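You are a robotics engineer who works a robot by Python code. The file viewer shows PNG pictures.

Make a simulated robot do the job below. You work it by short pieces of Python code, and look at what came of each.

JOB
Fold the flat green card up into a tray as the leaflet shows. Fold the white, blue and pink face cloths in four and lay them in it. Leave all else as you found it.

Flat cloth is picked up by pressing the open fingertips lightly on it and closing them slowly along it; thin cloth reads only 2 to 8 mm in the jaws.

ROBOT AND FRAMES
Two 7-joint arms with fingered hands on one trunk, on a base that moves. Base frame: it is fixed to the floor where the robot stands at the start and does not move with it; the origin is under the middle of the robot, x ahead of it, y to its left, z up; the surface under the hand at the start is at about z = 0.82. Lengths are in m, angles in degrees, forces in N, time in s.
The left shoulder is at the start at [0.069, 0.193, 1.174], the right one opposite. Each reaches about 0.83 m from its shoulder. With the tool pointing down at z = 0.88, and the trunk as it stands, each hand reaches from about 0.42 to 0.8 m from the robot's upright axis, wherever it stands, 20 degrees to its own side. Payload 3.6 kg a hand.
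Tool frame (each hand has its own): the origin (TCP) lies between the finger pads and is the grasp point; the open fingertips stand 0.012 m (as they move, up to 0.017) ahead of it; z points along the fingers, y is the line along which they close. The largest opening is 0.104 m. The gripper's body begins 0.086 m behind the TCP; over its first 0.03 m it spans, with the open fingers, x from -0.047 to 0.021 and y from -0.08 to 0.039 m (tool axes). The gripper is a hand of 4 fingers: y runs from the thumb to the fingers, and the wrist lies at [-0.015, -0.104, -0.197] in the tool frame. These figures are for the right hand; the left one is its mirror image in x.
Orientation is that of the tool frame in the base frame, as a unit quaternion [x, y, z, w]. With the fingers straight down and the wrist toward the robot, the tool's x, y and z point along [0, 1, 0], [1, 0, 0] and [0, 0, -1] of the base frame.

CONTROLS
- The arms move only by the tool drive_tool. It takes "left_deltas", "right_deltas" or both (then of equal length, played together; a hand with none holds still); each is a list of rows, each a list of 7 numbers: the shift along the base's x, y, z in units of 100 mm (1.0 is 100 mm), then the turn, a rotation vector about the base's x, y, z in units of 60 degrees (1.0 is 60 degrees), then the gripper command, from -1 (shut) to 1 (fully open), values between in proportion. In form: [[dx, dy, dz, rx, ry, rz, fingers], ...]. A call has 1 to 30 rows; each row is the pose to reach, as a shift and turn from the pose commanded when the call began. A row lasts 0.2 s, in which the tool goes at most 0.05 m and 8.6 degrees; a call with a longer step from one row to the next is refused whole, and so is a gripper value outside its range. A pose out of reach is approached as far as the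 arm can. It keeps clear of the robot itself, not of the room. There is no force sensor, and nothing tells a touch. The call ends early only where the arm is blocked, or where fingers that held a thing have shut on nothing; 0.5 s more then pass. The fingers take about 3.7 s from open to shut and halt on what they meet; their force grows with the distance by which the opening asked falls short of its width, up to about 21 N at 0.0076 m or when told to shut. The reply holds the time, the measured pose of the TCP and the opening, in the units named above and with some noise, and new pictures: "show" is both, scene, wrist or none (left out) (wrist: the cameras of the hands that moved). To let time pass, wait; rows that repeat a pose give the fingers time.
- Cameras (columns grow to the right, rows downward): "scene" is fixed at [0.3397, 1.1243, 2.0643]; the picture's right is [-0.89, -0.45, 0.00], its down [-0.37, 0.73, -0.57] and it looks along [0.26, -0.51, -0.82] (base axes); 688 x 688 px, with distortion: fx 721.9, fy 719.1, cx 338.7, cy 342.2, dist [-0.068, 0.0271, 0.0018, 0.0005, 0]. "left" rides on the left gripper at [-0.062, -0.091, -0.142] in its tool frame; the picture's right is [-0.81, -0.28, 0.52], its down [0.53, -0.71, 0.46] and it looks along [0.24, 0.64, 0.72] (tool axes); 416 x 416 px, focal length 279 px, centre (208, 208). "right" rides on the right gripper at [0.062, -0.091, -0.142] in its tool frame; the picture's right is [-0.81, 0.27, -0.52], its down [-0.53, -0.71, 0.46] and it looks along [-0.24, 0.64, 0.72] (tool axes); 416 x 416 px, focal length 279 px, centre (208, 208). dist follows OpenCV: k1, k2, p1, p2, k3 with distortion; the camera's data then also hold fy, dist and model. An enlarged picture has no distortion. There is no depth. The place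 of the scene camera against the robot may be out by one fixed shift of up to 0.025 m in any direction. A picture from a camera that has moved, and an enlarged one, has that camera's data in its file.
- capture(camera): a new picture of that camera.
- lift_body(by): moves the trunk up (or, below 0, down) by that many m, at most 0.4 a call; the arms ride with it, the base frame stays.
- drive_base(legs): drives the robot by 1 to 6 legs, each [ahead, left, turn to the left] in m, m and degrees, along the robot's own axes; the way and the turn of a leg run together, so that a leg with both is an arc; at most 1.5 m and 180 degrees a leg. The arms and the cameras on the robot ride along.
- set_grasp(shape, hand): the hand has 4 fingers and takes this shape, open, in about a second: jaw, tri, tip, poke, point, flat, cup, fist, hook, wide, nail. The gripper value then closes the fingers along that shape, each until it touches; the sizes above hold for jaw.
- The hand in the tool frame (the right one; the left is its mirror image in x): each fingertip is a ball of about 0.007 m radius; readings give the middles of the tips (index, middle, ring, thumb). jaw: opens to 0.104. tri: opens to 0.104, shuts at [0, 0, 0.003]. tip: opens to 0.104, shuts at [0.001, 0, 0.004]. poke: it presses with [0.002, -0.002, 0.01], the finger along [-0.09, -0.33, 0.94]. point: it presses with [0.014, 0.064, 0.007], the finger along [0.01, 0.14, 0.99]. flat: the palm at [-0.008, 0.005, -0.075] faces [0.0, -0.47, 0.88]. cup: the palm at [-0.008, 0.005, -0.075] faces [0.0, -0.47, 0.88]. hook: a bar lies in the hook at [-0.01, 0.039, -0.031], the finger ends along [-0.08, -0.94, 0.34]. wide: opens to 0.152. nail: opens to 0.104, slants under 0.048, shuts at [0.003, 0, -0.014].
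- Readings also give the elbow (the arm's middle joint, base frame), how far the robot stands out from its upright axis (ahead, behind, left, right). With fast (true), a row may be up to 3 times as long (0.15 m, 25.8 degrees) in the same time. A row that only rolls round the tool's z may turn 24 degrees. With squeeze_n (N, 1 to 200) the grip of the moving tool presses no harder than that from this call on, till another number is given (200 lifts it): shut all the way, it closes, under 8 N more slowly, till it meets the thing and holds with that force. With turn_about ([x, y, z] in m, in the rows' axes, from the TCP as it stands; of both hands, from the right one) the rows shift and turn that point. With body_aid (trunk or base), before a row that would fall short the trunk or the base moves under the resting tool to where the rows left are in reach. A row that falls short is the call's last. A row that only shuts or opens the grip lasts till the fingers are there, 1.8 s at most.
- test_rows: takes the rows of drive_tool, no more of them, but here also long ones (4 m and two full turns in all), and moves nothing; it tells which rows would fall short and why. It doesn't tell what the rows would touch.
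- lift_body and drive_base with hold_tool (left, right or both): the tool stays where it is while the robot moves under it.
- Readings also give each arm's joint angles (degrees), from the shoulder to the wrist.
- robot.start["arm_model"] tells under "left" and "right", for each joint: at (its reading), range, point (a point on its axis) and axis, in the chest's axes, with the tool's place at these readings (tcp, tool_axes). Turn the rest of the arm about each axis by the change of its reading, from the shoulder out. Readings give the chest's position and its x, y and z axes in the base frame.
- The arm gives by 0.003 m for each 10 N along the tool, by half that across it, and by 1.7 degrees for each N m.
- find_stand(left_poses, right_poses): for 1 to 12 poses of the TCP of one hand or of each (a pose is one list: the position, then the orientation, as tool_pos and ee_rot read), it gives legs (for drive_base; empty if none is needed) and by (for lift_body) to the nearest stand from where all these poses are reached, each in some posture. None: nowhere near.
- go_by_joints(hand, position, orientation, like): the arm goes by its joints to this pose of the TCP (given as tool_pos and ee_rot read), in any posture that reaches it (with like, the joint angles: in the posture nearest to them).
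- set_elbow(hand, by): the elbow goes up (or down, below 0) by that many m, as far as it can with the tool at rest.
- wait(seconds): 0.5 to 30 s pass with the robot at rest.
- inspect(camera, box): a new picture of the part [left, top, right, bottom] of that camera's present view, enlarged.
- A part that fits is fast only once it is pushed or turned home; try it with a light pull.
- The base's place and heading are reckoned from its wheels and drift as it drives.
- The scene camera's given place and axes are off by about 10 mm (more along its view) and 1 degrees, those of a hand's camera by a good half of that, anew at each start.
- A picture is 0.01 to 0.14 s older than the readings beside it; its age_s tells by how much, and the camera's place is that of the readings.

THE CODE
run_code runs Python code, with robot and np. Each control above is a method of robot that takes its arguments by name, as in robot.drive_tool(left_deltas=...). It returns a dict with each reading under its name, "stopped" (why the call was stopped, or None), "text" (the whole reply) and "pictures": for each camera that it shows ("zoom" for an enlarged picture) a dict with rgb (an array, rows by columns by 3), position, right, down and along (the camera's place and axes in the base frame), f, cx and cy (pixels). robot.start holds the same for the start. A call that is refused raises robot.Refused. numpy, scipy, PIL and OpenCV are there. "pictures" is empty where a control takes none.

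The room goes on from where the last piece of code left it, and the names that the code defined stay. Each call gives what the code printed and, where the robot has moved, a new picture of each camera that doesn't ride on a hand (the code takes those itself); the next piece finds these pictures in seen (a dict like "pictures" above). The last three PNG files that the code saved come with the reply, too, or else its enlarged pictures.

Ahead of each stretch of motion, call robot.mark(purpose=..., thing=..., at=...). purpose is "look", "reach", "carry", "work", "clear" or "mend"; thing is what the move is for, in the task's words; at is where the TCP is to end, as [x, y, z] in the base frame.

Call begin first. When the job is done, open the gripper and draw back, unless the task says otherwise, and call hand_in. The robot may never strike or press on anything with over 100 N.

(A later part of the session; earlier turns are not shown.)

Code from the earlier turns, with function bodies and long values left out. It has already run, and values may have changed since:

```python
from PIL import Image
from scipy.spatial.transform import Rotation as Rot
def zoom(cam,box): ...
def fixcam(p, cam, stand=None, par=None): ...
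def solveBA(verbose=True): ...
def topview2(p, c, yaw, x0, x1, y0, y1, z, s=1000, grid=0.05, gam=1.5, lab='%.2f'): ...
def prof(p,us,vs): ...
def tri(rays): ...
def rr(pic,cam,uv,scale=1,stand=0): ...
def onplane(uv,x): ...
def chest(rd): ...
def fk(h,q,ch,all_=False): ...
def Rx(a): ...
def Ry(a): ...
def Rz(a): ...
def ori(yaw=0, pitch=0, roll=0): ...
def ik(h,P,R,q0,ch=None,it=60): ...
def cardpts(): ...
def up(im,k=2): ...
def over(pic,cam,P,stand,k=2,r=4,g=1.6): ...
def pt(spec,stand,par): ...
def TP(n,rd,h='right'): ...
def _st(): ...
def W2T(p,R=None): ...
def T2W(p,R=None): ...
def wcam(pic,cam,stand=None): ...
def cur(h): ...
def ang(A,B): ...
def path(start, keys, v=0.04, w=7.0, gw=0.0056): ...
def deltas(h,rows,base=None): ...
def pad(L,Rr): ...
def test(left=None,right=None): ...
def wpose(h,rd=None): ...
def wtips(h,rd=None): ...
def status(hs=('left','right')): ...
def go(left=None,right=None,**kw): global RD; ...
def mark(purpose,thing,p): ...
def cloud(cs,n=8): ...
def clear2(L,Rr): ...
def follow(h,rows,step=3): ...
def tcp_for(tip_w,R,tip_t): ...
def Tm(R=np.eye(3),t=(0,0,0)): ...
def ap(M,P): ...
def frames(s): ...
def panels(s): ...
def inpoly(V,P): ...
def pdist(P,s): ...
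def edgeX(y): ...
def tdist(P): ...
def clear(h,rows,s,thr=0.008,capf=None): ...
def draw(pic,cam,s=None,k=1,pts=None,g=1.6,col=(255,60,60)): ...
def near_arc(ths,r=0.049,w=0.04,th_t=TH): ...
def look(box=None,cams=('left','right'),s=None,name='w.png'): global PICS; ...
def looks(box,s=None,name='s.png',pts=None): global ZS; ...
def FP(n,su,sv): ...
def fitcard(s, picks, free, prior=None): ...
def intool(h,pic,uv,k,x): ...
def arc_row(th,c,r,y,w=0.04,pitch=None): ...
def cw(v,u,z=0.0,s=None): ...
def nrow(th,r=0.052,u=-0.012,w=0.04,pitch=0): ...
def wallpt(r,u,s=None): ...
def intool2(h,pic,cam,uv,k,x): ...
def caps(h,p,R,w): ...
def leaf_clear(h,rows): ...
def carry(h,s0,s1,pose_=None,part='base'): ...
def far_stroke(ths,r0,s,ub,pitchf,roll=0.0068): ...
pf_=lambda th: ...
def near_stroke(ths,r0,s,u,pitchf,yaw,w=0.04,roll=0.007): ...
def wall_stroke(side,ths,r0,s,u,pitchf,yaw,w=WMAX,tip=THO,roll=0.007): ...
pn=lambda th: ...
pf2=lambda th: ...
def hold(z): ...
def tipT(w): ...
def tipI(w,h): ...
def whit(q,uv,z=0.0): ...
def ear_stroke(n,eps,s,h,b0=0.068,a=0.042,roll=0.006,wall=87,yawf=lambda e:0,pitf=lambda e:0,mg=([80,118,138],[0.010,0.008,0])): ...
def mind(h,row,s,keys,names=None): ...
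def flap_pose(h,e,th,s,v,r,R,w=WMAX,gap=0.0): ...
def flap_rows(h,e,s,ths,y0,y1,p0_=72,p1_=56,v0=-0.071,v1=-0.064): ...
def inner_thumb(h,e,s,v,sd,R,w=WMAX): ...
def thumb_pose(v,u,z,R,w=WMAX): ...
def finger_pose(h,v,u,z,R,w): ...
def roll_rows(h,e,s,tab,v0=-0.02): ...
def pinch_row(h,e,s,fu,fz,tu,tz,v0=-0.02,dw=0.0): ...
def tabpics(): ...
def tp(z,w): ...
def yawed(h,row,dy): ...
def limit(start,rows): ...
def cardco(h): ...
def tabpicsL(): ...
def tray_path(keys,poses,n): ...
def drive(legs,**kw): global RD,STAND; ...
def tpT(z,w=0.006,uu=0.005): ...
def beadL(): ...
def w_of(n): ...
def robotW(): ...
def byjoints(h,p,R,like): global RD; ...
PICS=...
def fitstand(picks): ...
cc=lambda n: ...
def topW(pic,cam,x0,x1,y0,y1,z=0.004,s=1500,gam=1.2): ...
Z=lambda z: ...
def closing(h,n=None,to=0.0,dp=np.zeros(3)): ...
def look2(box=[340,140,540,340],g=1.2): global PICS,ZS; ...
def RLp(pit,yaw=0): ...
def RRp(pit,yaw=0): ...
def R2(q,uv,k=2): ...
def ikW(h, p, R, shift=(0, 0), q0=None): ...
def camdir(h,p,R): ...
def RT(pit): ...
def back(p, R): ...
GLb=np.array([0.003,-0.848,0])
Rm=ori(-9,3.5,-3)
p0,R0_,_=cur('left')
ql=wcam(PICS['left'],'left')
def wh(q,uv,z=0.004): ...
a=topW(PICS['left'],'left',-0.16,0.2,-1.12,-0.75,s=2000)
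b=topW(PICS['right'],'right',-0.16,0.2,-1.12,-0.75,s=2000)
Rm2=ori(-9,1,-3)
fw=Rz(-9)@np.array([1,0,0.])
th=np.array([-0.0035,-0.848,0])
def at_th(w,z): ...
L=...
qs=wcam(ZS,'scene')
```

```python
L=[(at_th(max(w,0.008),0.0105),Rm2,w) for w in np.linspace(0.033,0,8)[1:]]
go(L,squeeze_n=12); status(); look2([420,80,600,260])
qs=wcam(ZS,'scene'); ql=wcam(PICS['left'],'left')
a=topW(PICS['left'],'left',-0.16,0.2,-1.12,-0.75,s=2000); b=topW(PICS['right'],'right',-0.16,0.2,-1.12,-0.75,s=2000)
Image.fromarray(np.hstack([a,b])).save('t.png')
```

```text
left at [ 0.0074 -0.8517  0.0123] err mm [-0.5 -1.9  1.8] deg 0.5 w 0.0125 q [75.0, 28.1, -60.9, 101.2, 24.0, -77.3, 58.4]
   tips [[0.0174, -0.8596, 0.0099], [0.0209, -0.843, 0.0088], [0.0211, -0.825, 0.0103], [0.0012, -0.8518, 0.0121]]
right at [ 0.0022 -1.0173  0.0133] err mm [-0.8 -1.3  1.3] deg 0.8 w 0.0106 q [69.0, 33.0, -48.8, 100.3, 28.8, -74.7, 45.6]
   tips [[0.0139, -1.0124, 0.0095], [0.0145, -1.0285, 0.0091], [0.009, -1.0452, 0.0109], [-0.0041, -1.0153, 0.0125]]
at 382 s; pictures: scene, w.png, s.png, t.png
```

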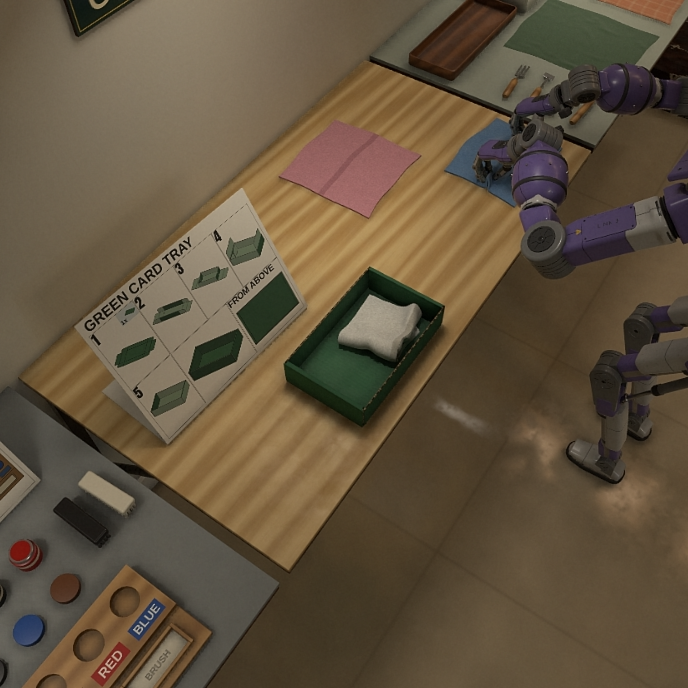

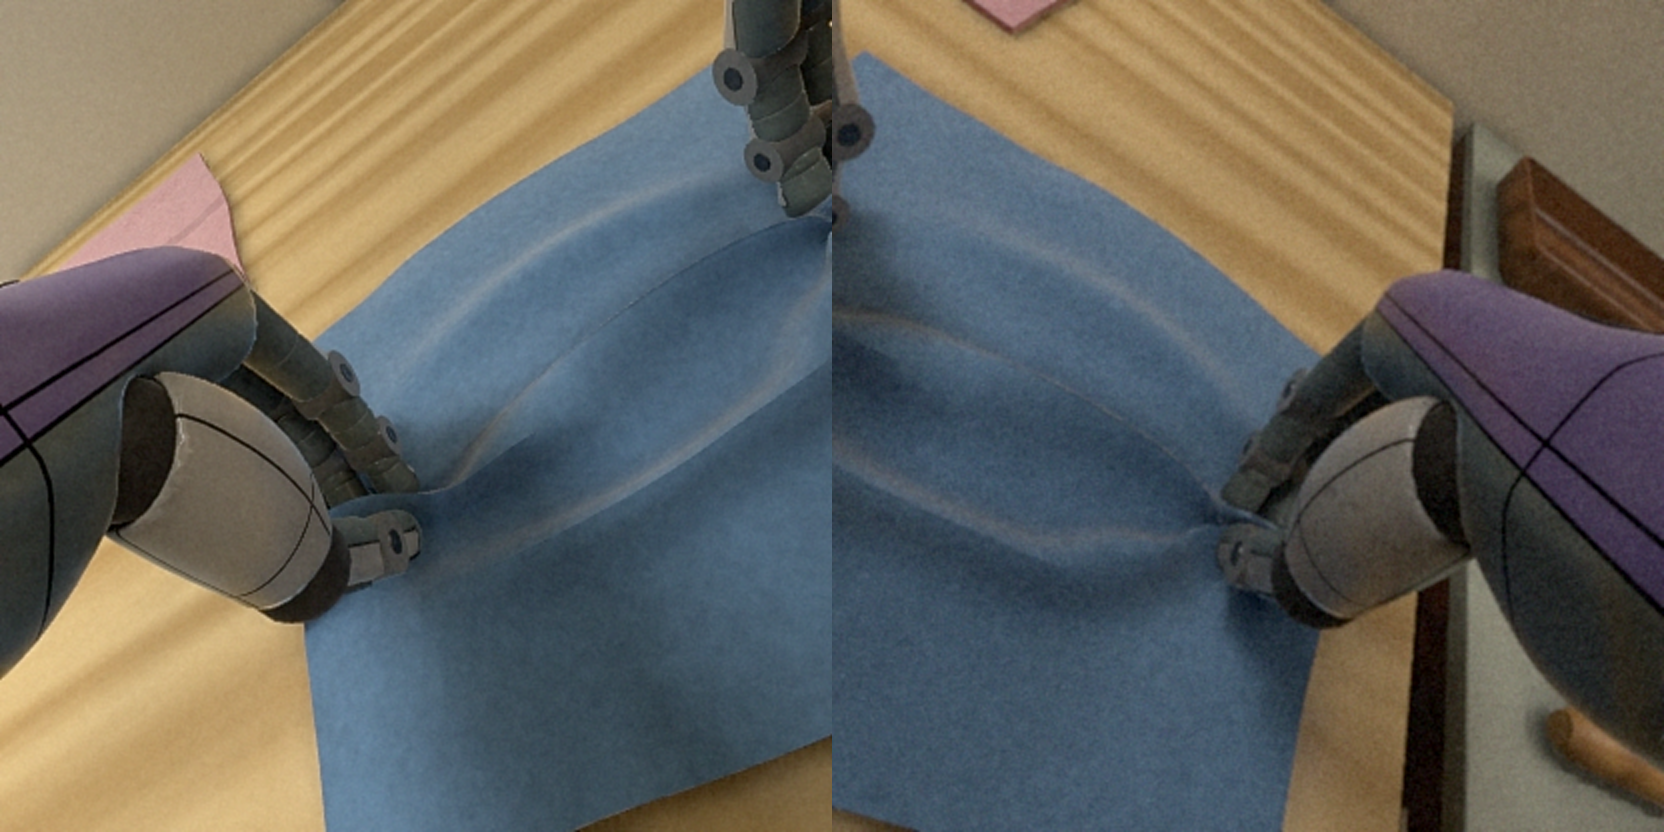

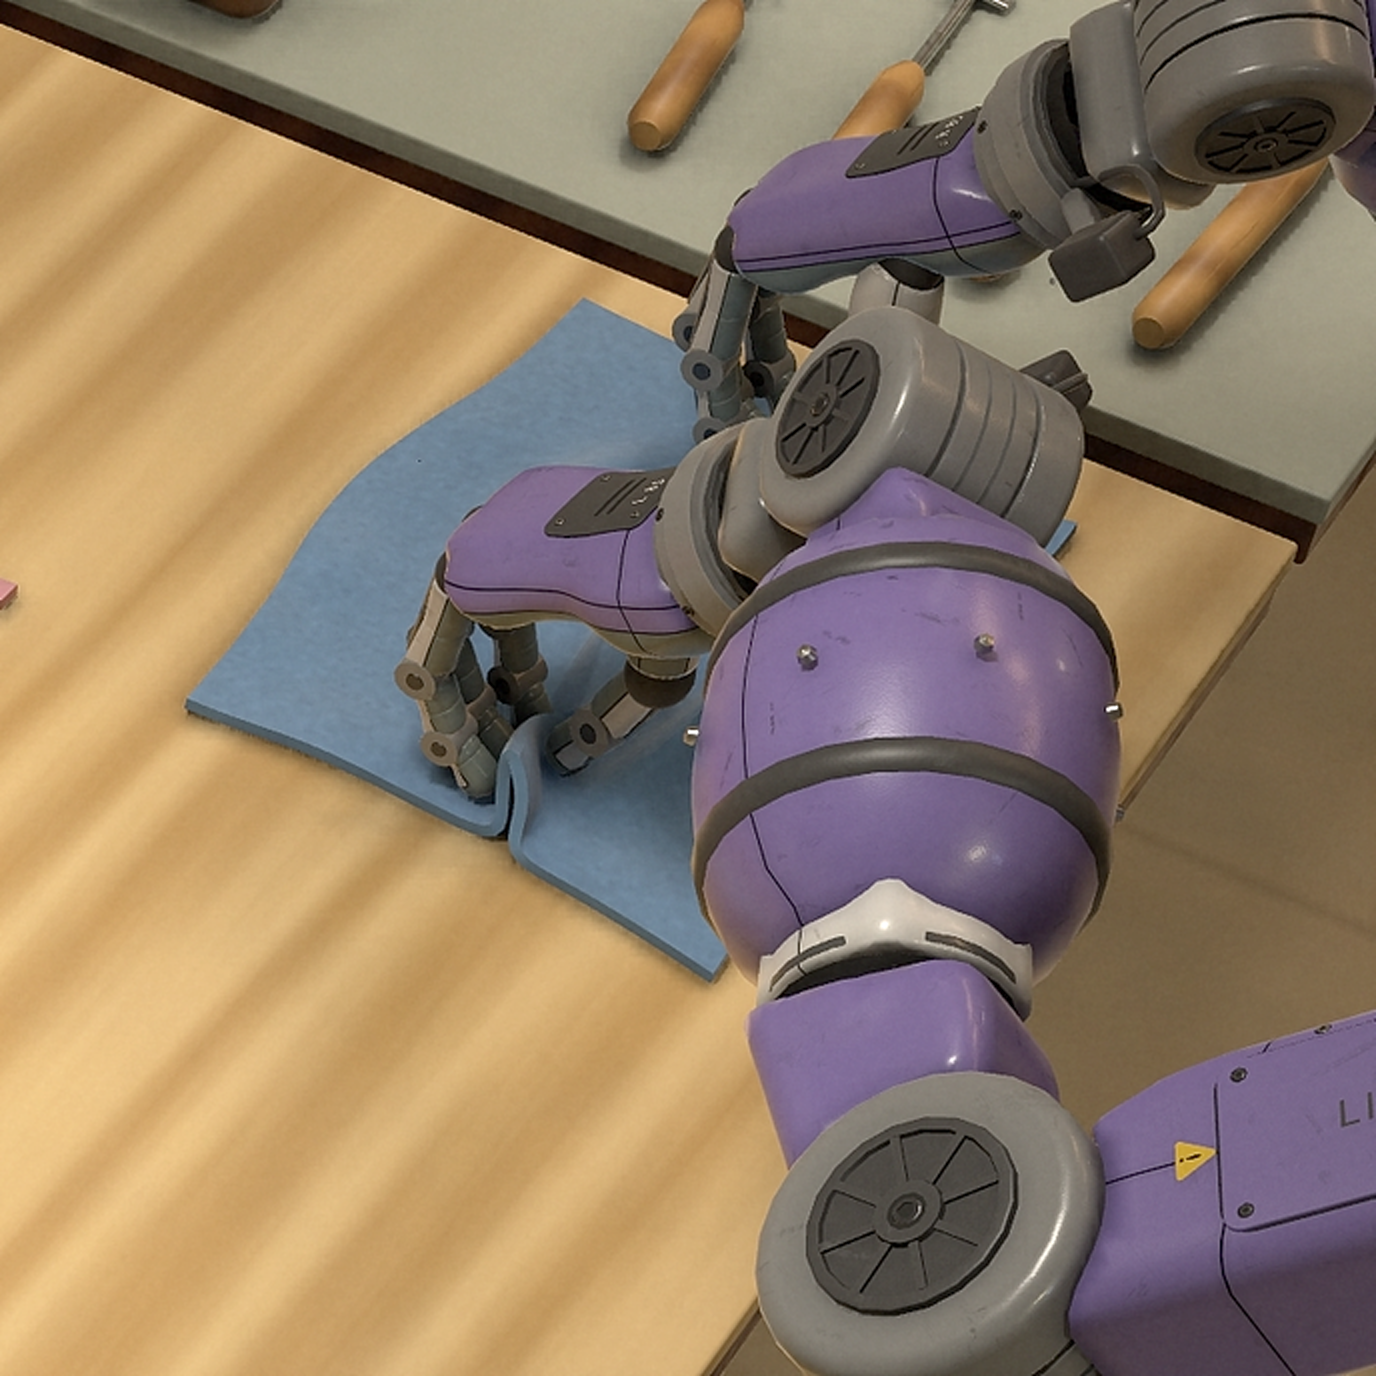

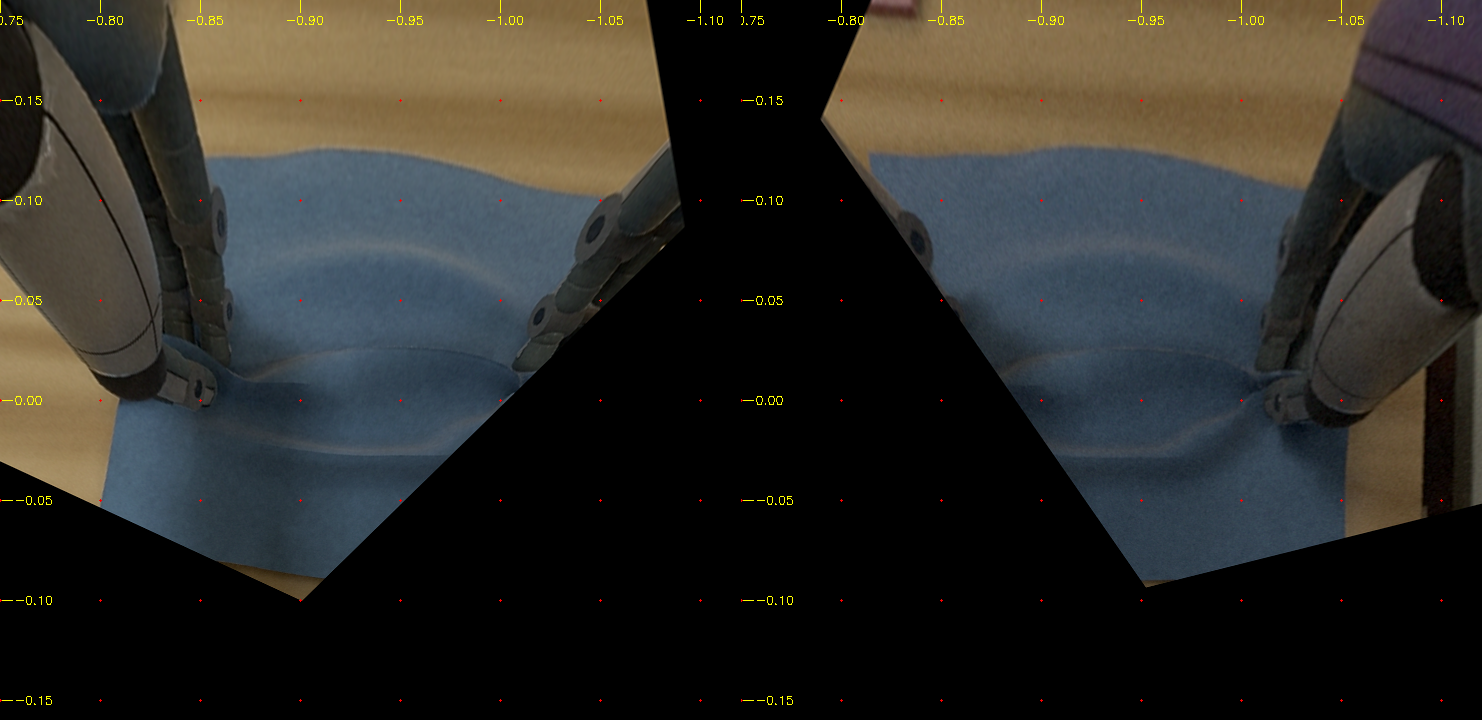

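```python
Rm3=ori(-9,-5,-4); c0=np.array([0.0078,-0.850,0])
L=path((cur('left')[0],Rm2,0.008),[(c0+fw*0.004+Z(0.018),Rm2,0.018,0.005),(c0+fw*0.016+Z(0.021),Rm3,0.042,0.006),(c0+fw*0.021+Z(0.014),Rm3,0.042,0.004)])
mark('mend','blue face cloth',c0+Z(0.016))
go(L); status()
L=[(c0+fw*(0.021-0.024*t)+Z(0.014),Rm3,0.042) for t in np.linspace(0,1,9)[1:]]
go(L); status(); look2([420,80,600,260])
a=topW(PICS['left'],'left',-0.16,0.2,-1.12,-0.75,s=2000); b=topW(PICS['right'],'right',-0.16,0.2,-1.12,-0.75,s=2000)
Image.fromarray(np.hstack([a,b])).save('t.png')
```

```text
left at [ 0.0287 -0.8546  0.0158] err mm [ 0.1 -1.3  1.8] deg 0.4 w 0.0413 q [78.9, 24.5, -58.8, 91.6, 32.1, -77.8, 52.5]
   tips [[0.0542, -0.865, 0.0102], [0.0573, -0.8488, 0.0091], [0.0605, -0.8314, 0.0111], [-0.0001, -0.8503, 0.0149]]
right at [ 0.0022 -1.0173  0.0133] err mm [-0.8 -1.3  1.3] deg 0.8 w 0.0106 q [69.0, 33.0, -48.8, 100.3, 28.8, -74.7, 45.6]
   tips [[0.0139, -1.0124, 0.0095], [0.0145, -1.0285, 0.0091], [0.009, -1.0452, 0.0109], [-0.0041, -1.0153, 0.0125]]
left at [ 0.0048 -0.8515  0.0157] err mm [ 0.  -2.   1.7] deg 0.6 w 0.0416 q [76.6, 26.6, -58.6, 97.9, 31.1, -80.3, 55.1]
   tips [[0.0308, -0.8616, 0.0097], [0.0334, -0.8457, 0.0089], [0.0367, -0.8283, 0.0108], [-0.0239, -0.8472, 0.0149]]
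right at [ 0.0022 -1.0173  0.0133] err mm [-0.8 -1.3  1.3] deg 0.8 w 0.0106 q [69.0, 33.0, -48.8, 100.3, 28.8, -74.7, 45.6]
   tips [[0.0139, -1.0124, 0.0095], [0.0145, -1.0285, 0.0091], [0.009, -1.0452, 0.0109], [-0.0041, -1.0153, 0.0125]]
at 386 s; pictures: scene, w.png, s.png, t.png
```

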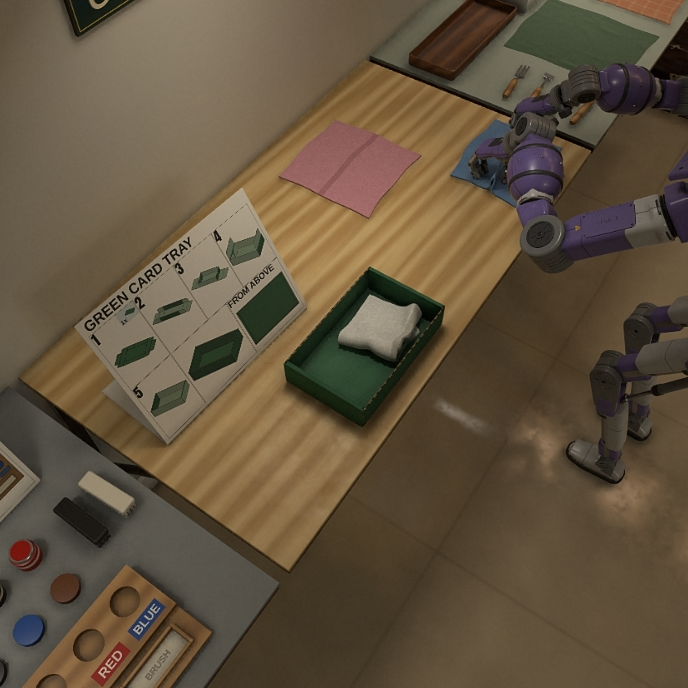

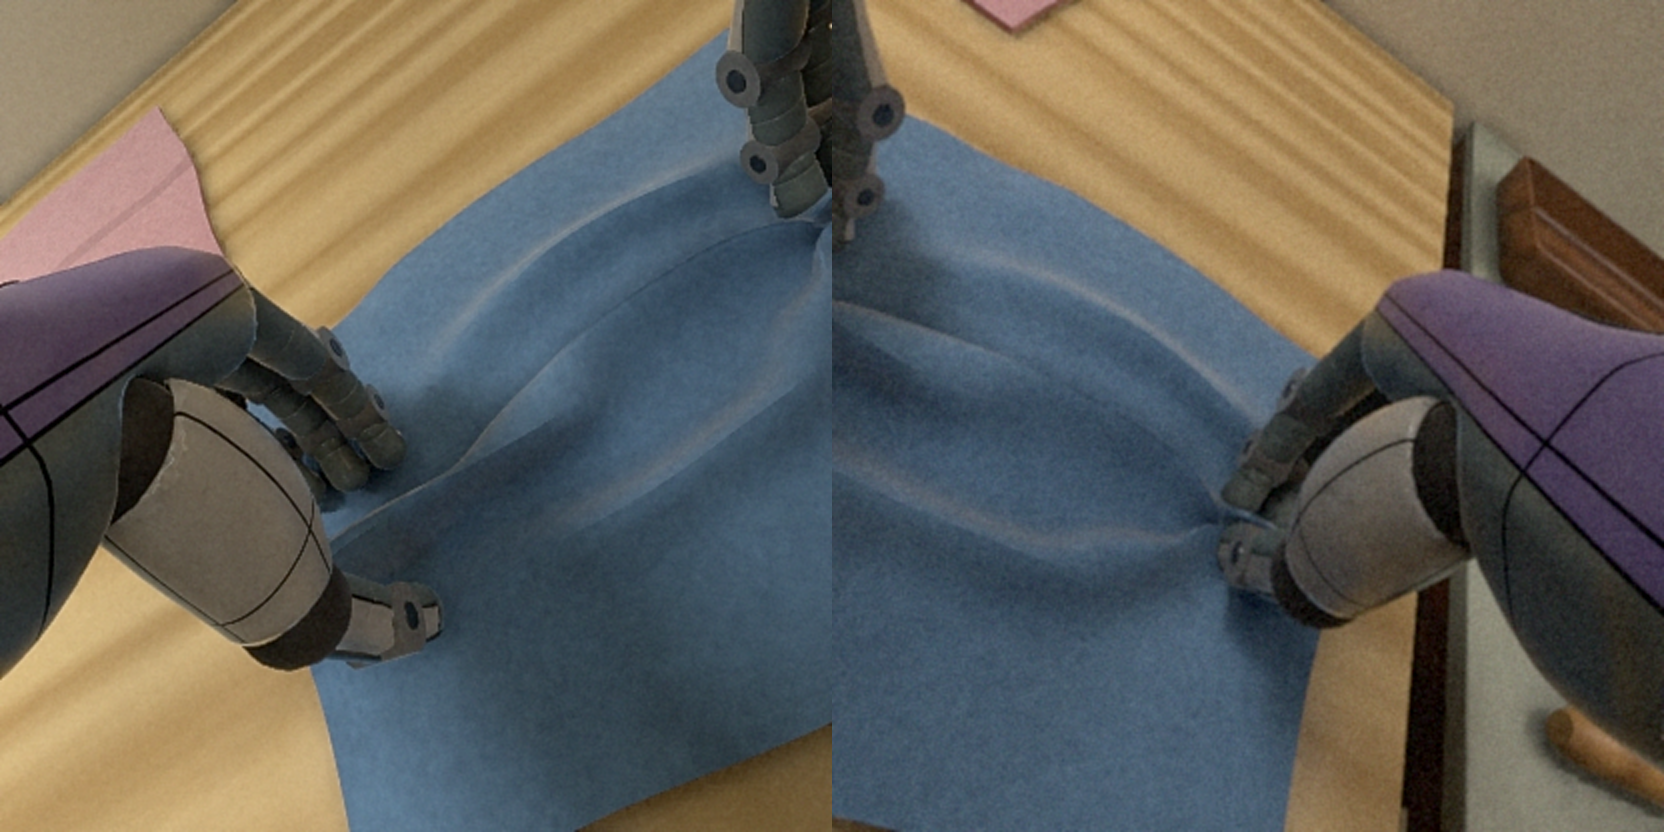

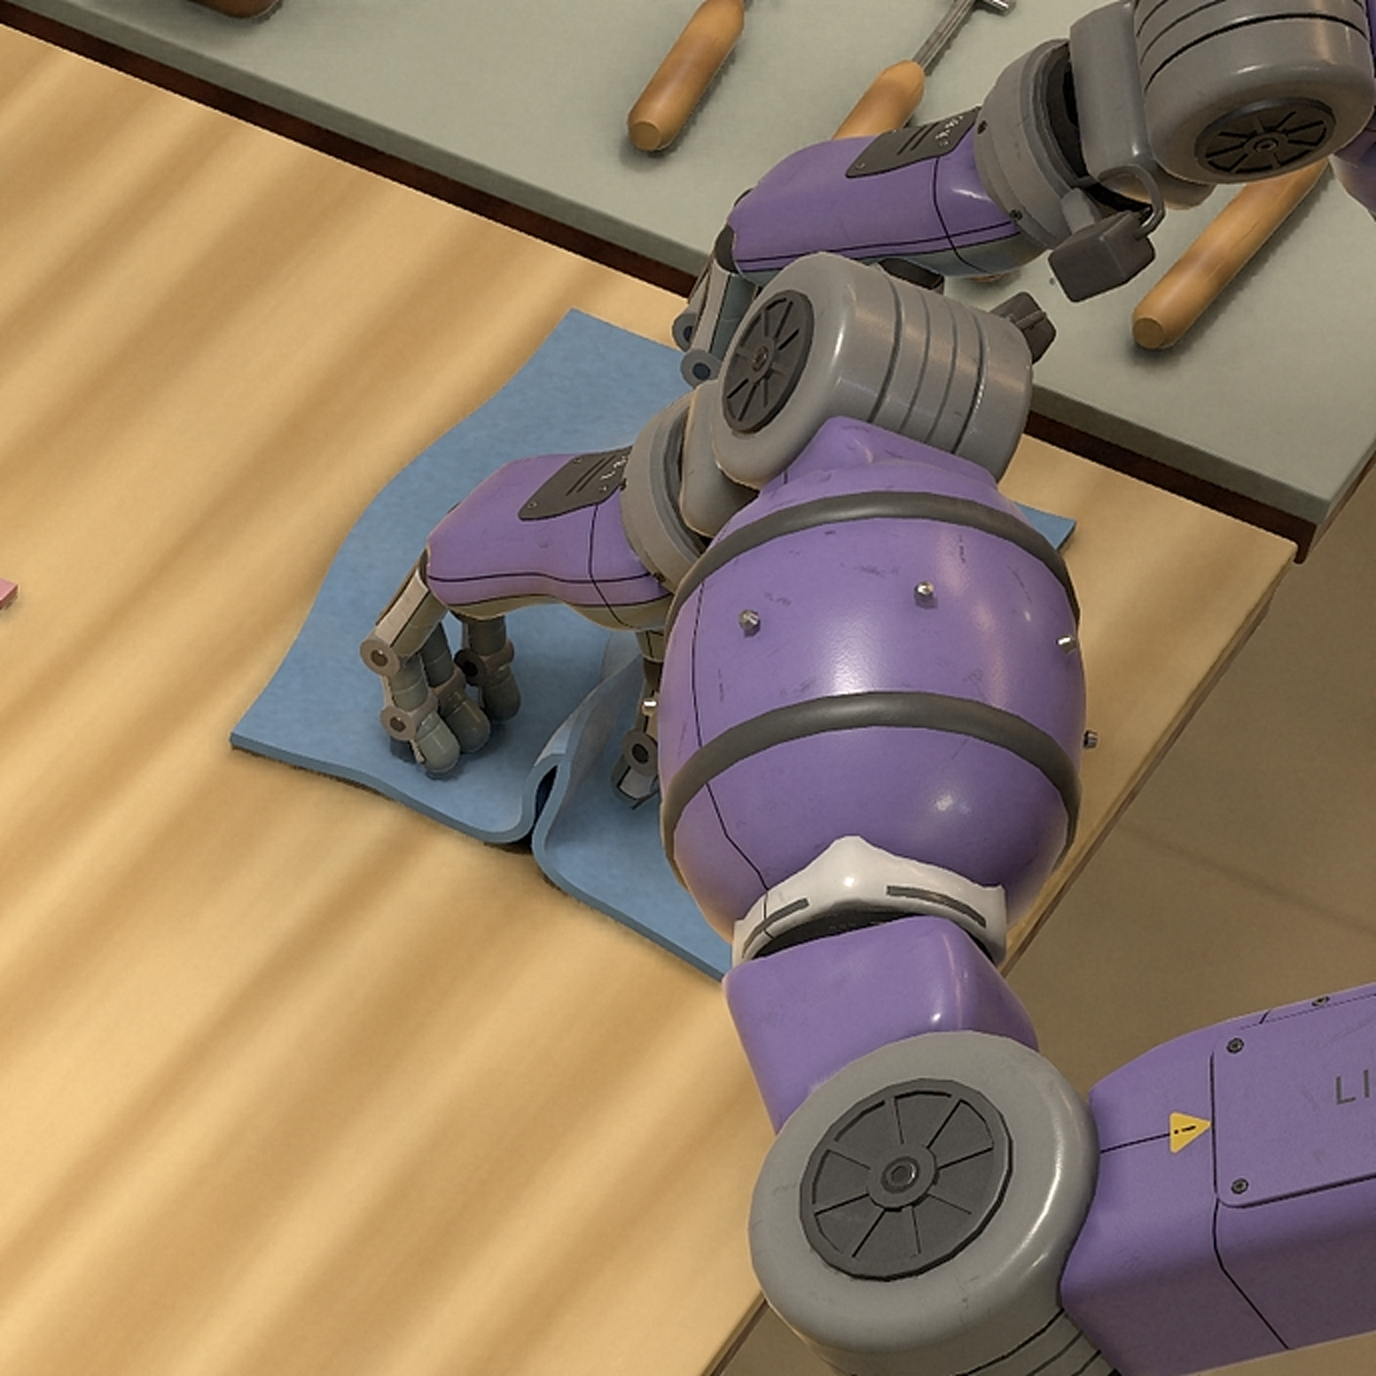

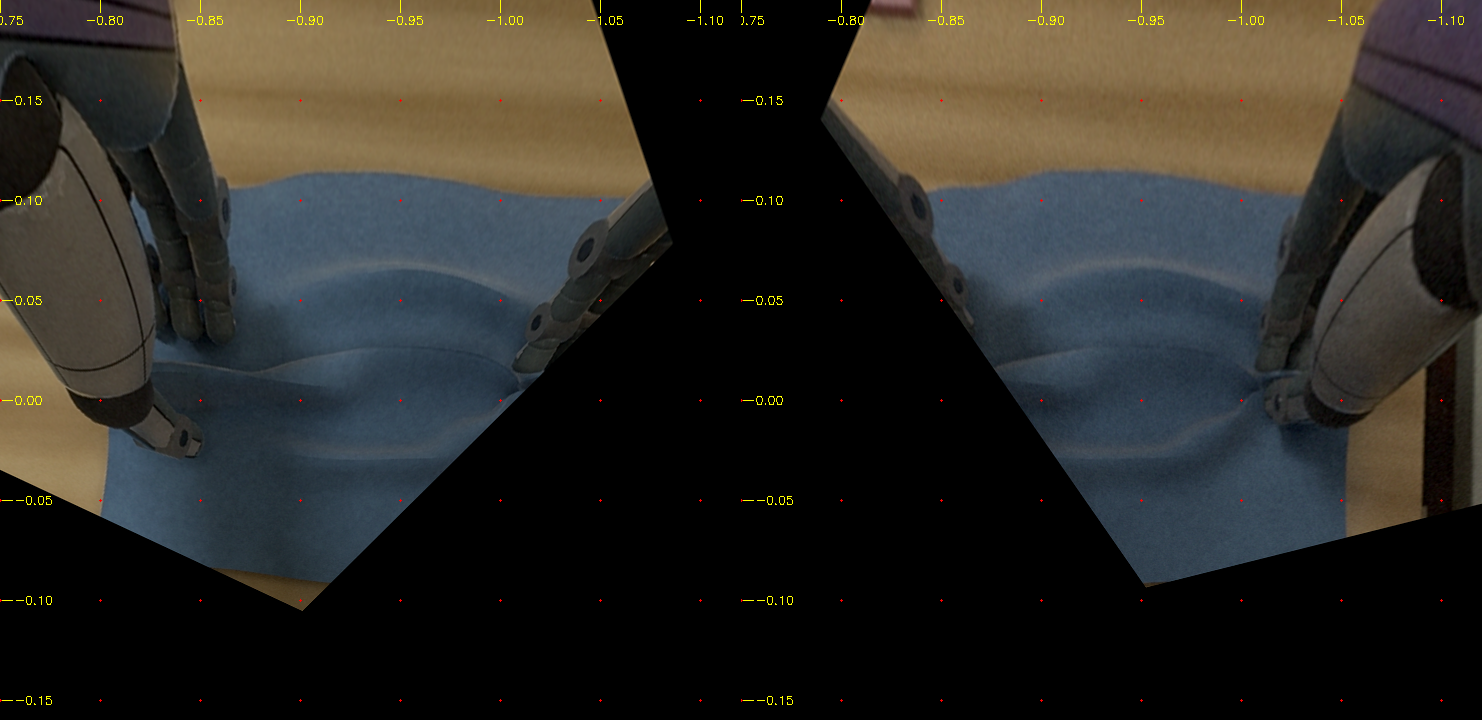

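```python
qs=wcam(ZS,'scene')
print('FL',wh(qs,(232,737)),'far base',wh(qs,(505,833)),'near base',wh(qs,(548,868)),'near edge pt',wh(qs,(725,975)))
o,d=R2(qs,(553,754)); t=(-0.812-o[1])/d[1]; print('crest',np.round(o+d*t,3))
z1=zoom('scene',[470,155,530,215]); Image.fromarray(draw(z1,'scene',None,1.4,g=1.9)).save('a.png')
z2=zoom('left',[130,190,310,370]); Image.fromarray(draw(z2,'left',None,2.3,g=1.9)).save('b.png')
```

```text
FL [ 0.101 -0.808] far base [ 0.005 -0.815] near base [-0.014 -0.807] near edge pt [-0.083 -0.794]
crest [-0.006 -0.812  0.046]
at 386 s; pictures: a.png, b.png
```

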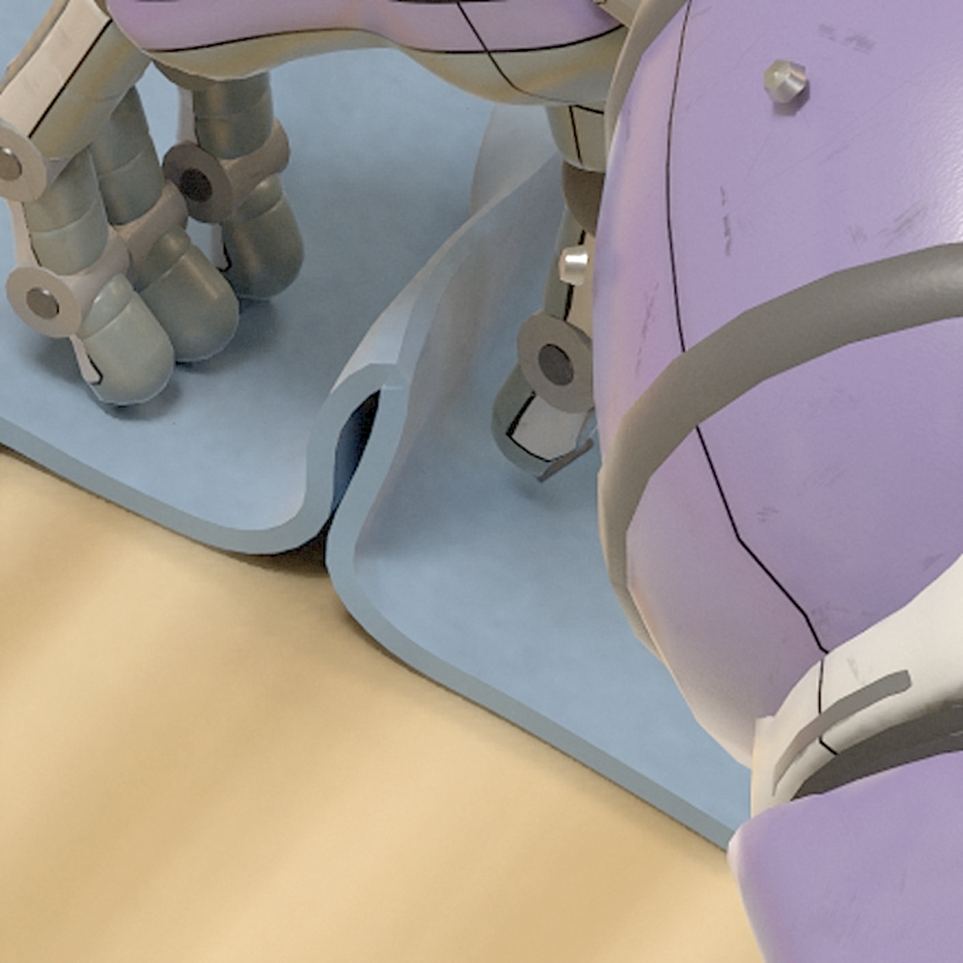

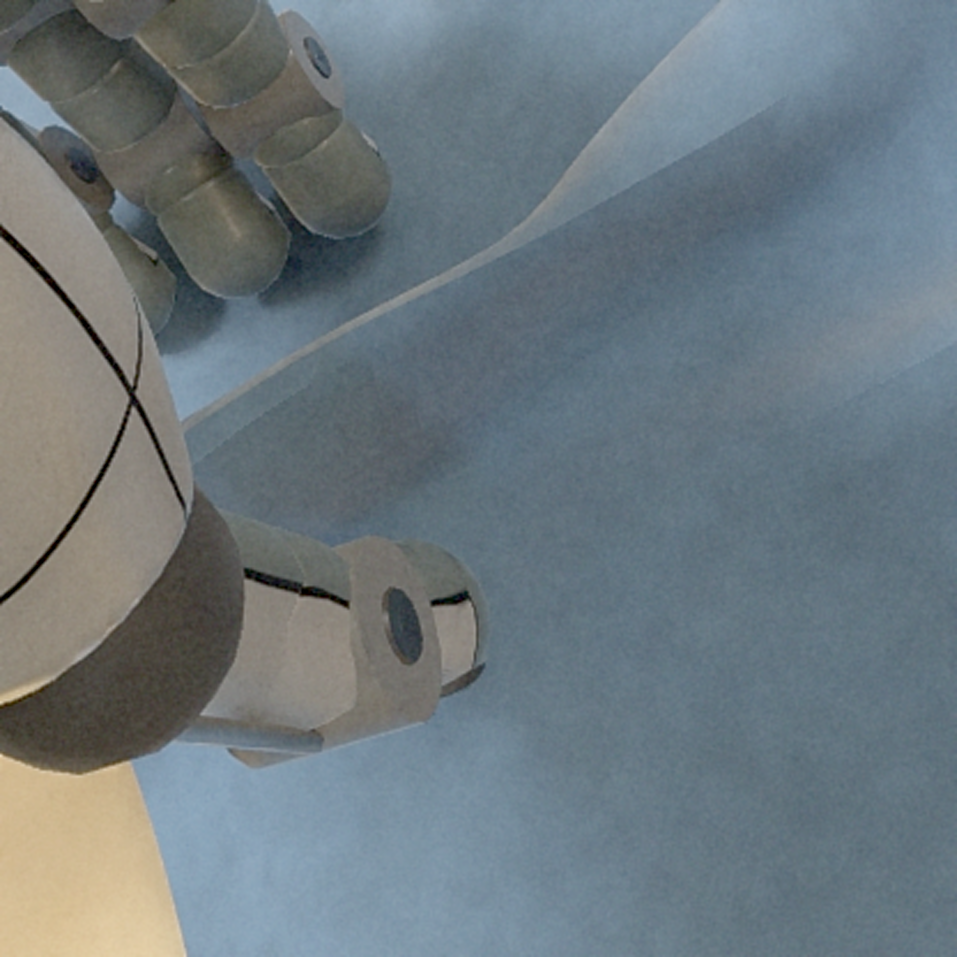

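```python
go(closing('left',n=12,dp=fw*0.003+Z(-0.0012)),squeeze_n=12); status(); look2([420,80,600,260])
a=topW(PICS['left'],'left',-0.16,0.2,-1.12,-0.75,s=2000); b=topW(PICS['right'],'right',-0.16,0.2,-1.12,-0.75,s=2000)
Image.fromarray(np.hstack([a,b])).save('t.png')
```

```text
left at [ 0.0075 -0.8513  0.0147] err mm [-0.3 -1.3  1.9] deg 0.5 w 0.0089 q [76.8, 26.4, -58.6, 97.1, 31.2, -79.9, 54.7]
   tips [[0.017, -0.8593, 0.0102], [0.0208, -0.8428, 0.0092], [0.0189, -0.8235, 0.0102], [0.0011, -0.8525, 0.0142]]
right at [ 0.0022 -1.0173  0.0133] err mm [-0.8 -1.3  1.3] deg 0.8 w 0.0106 q [69.0, 33.0, -48.8, 100.3, 28.8, -74.7, 45.6]
   tips [[0.0139, -1.0124, 0.0095], [0.0145, -1.0285, 0.0091], [0.009, -1.0452, 0.0109], [-0.0041, -1.0153, 0.0125]]
at 390 s; pictures: scene, w.png, s.png, t.png
```

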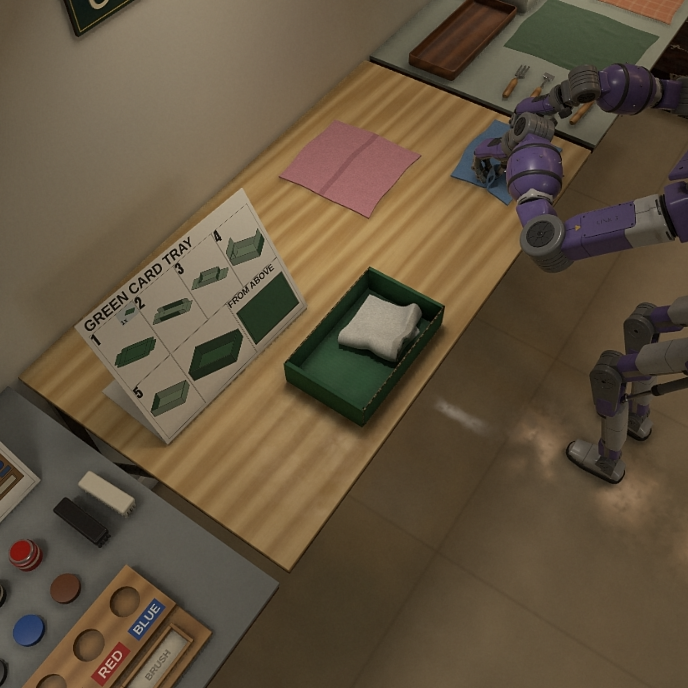

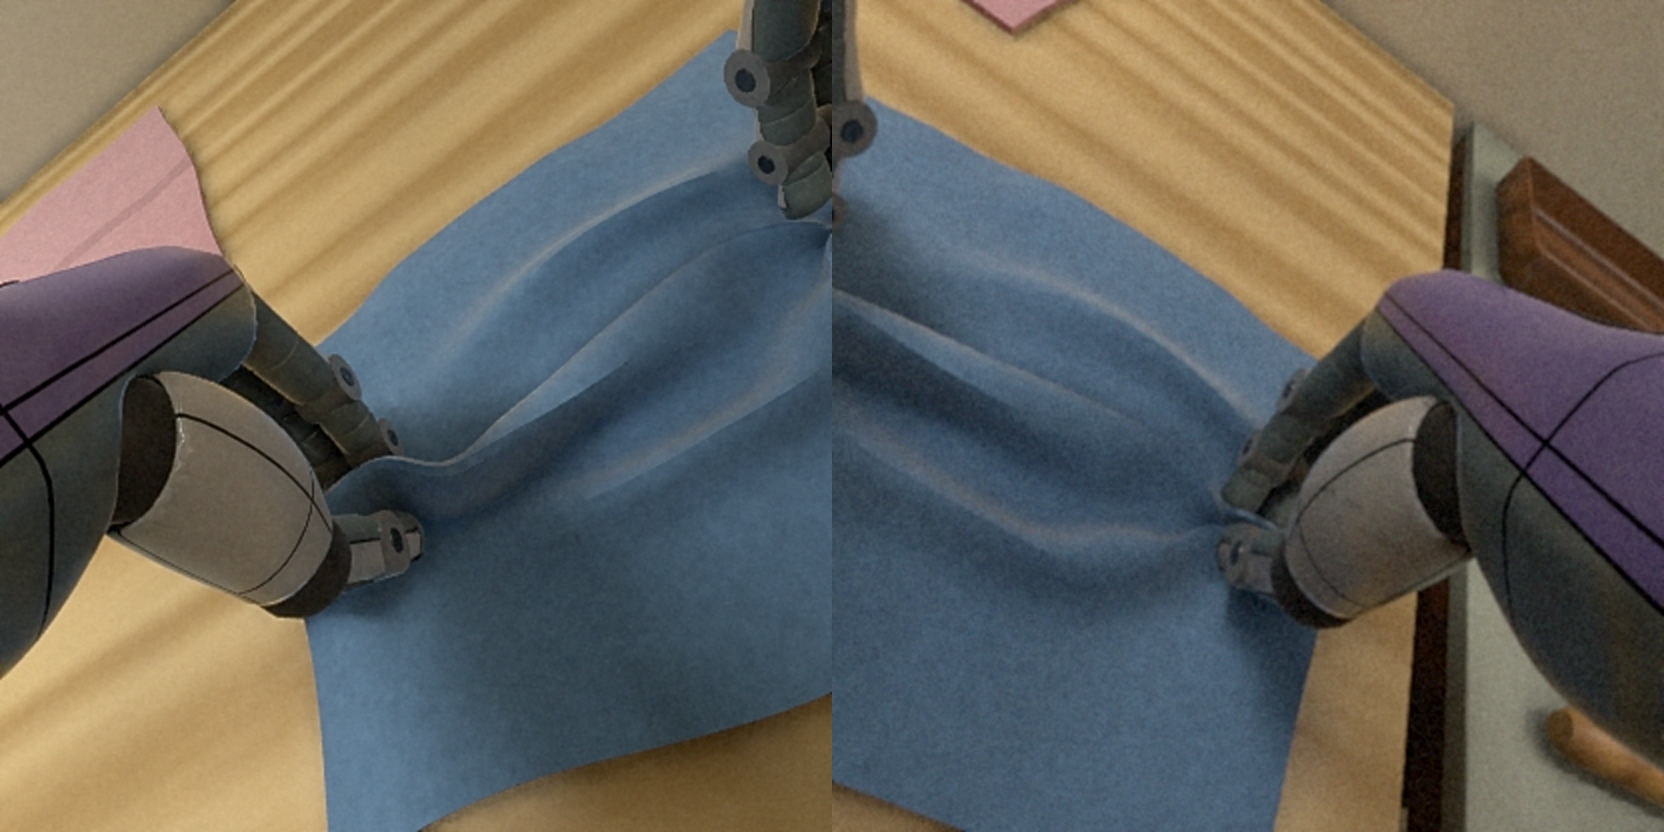

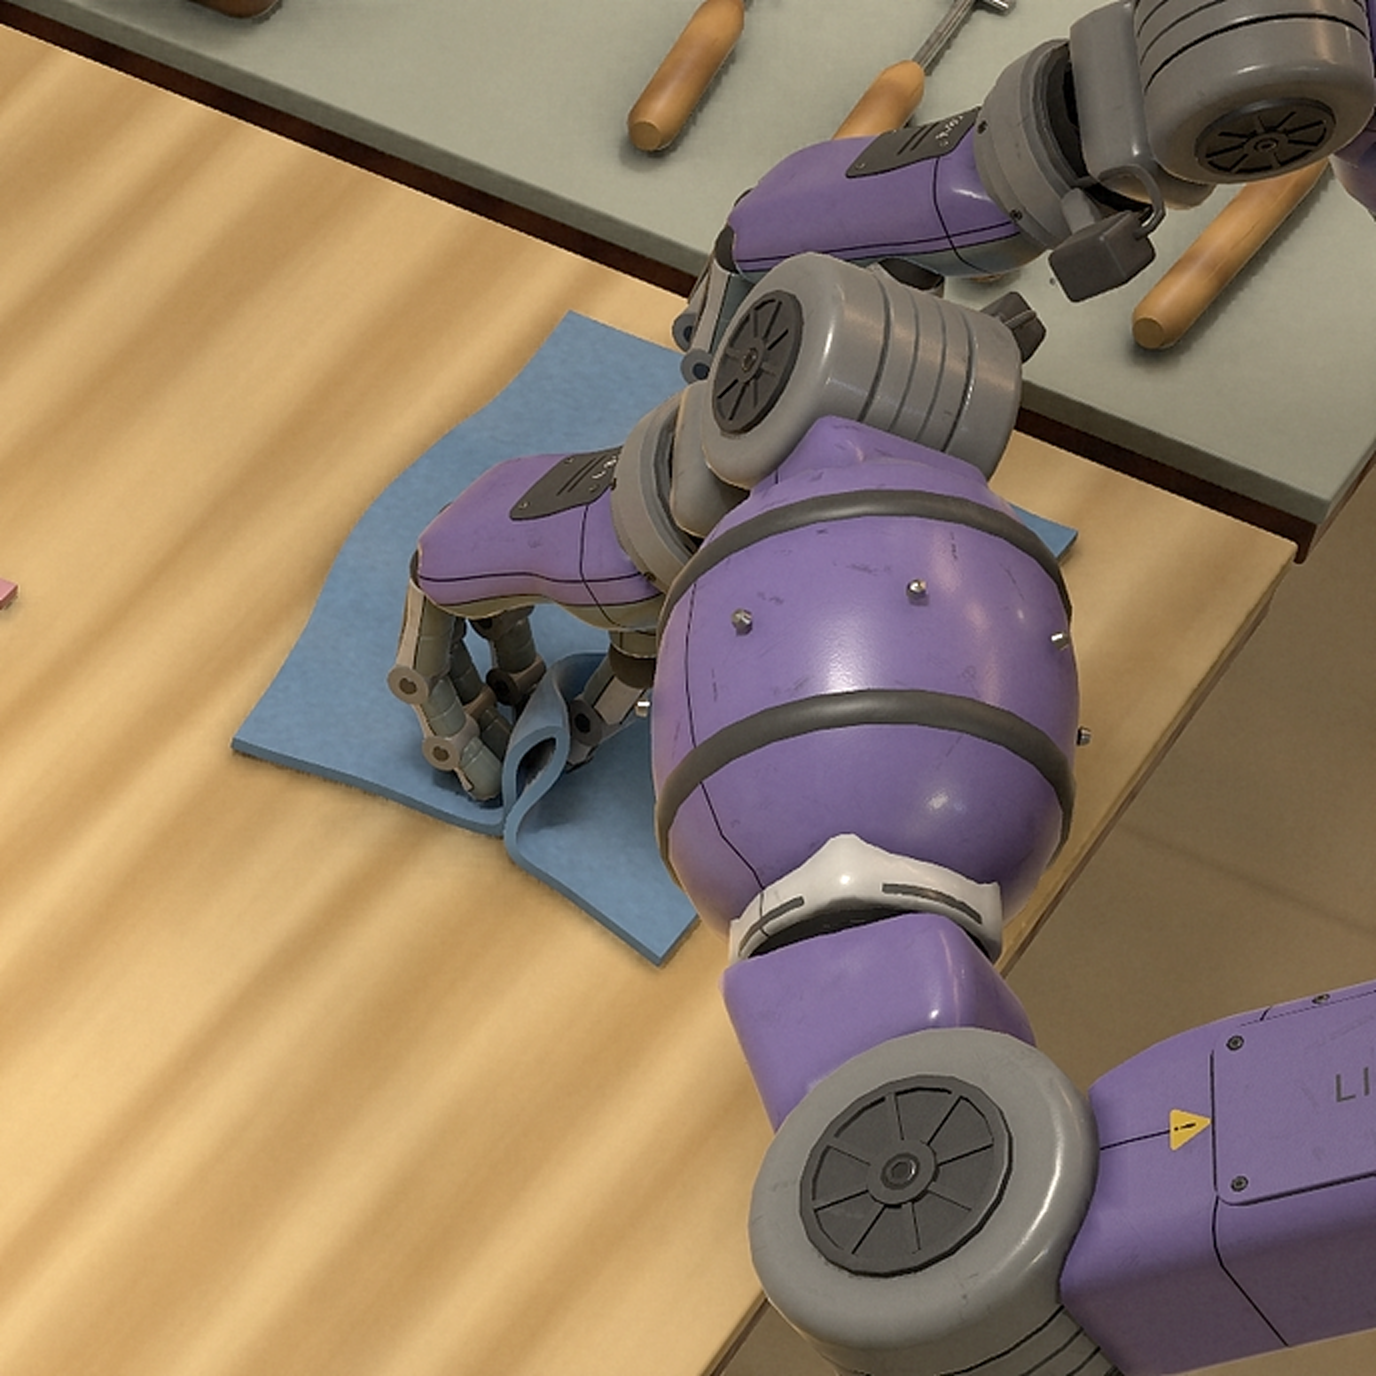

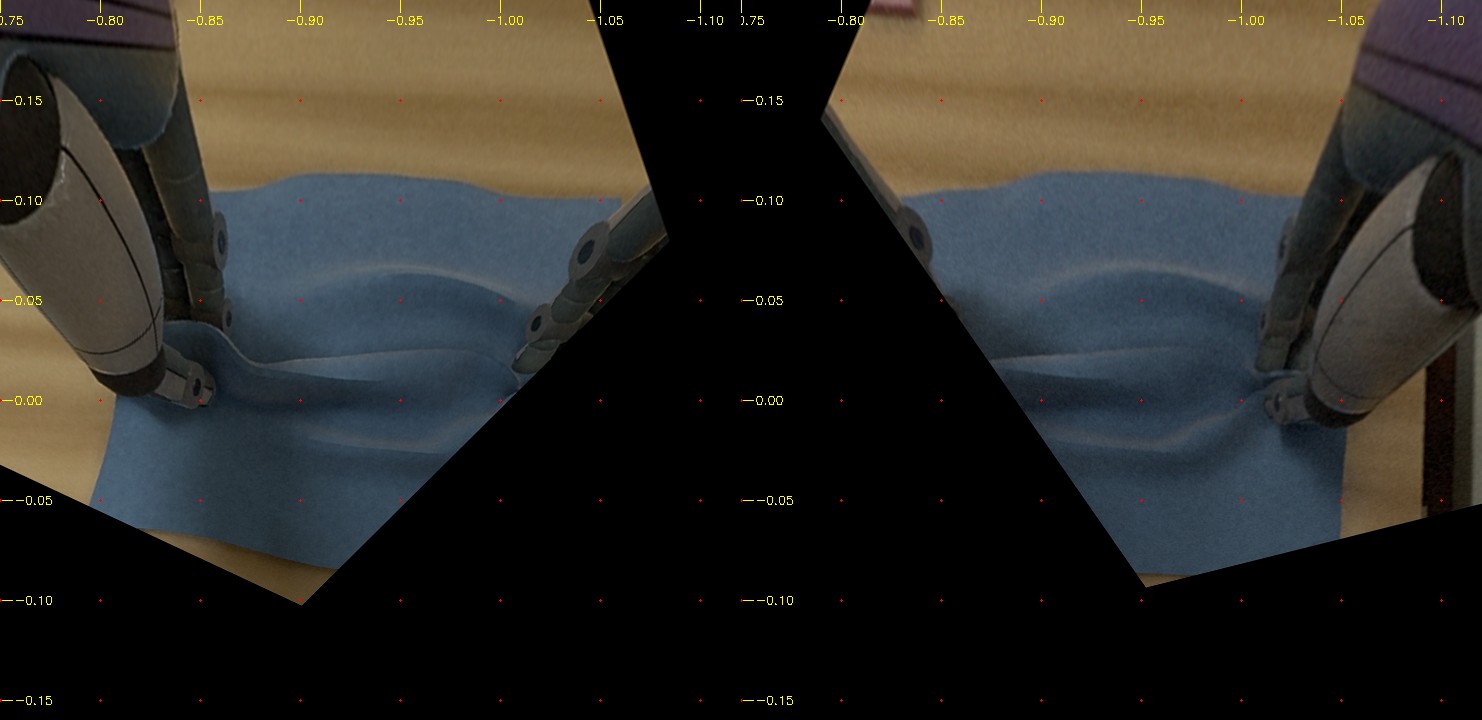

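```python
def two(c,yaw,pit,w,v,sep=0.172,dl=np.zeros(3)):
    e=Rz(yaw)@np.array([0,sep/2,0]); c=np.array(c,float)
    return (c+e+dl,RLp(pit,yaw),w,v),(c-e,RRp(pit,yaw),w,v)
def go2(K,chk=True,**kw):
    L=path(cur('left'),[k[0] for k in K]); Rr=path(cur('right'),[k[1] for k in K])
    n=max(len(L),len(Rr))
    def rs(h,X):
        S=[cur(h)]+X; out=[]
        for t in np.linspace(0,len(X),n+1)[1:]:
            i=min(int(t),len(X)-1); f=t-i; a,b=S[i],S[i+1]
            out.append((a[0]+(b[0]-a[0])*f,Rot.from_rotvec(Rot.from_matrix(b[1]@a[1].T).as_rotvec()*f).as_matrix()@a[1],a[2]+(b[2]-a[2])*f))
        return out
    L,Rr=rs('left',L),rs('right',Rr)
    if chk: clear2(L,Rr); test(L,Rr)
    return go(L,Rr,**kw)
mark('work','blue face cloth',np.array([0.08,-0.835,0.135]))
go2([two((0.006,-0.933,0.05),-3,0,0,0.012,0.169,Z(-0.003)),two((0.018,-0.93,0.11),-4,5,0,0.02,0.171,Z(-0.006)),two((0.075,-0.92,0.142),-4,15,0,0.02,0.172,Z(-0.008))])
status(); look2([400,60,600,260])
```

```text
hand-hand clearance (0.036, 0, 'cam', 'cam')
test 10 rows: every row is in reach
left fingertips at the last pose, as now bent (base frame): [[0.712, -0.224, 0.957], [0.717, -0.208, 0.957], [0.717, -0.19, 0.956], [0.696, -0.216, 0.955]]
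right fingertips at the last pose, as now bent (base frame): [[0.683, -0.38, 0.963], [0.682, -0.397, 0.963], [0.674, -0.414, 0.964], [0.663, -0.383, 0.96]]
left at [ 0.0813 -0.8354  0.1346] err mm [ 0.3 -1.2  0.6] deg 0.2 w 0.0076 q [84.0, 29.9, -54.4, 101.3, 24.5, -75.1, 53.3]
   tips [[0.0918, -0.8433, 0.1336], [0.0958, -0.8269, 0.1326], [0.0921, -0.8088, 0.1324], [0.0764, -0.836, 0.1322]]
right at [ 0.0682 -1.0067  0.1415] err mm [-0.8 -0.9 -0.5] deg 1.0 w 0.0102 q [80.2, 30.1, -46.1, 100.8, 26.6, -74.6, 43.0]
   tips [[0.0804, -1.0015, 0.1407], [0.0816, -1.0175, 0.1408], [0.0763, -1.0344, 0.1415], [0.0622, -1.0061, 0.1388]]
at 394 s; pictures: scene, w.png, s.png
```

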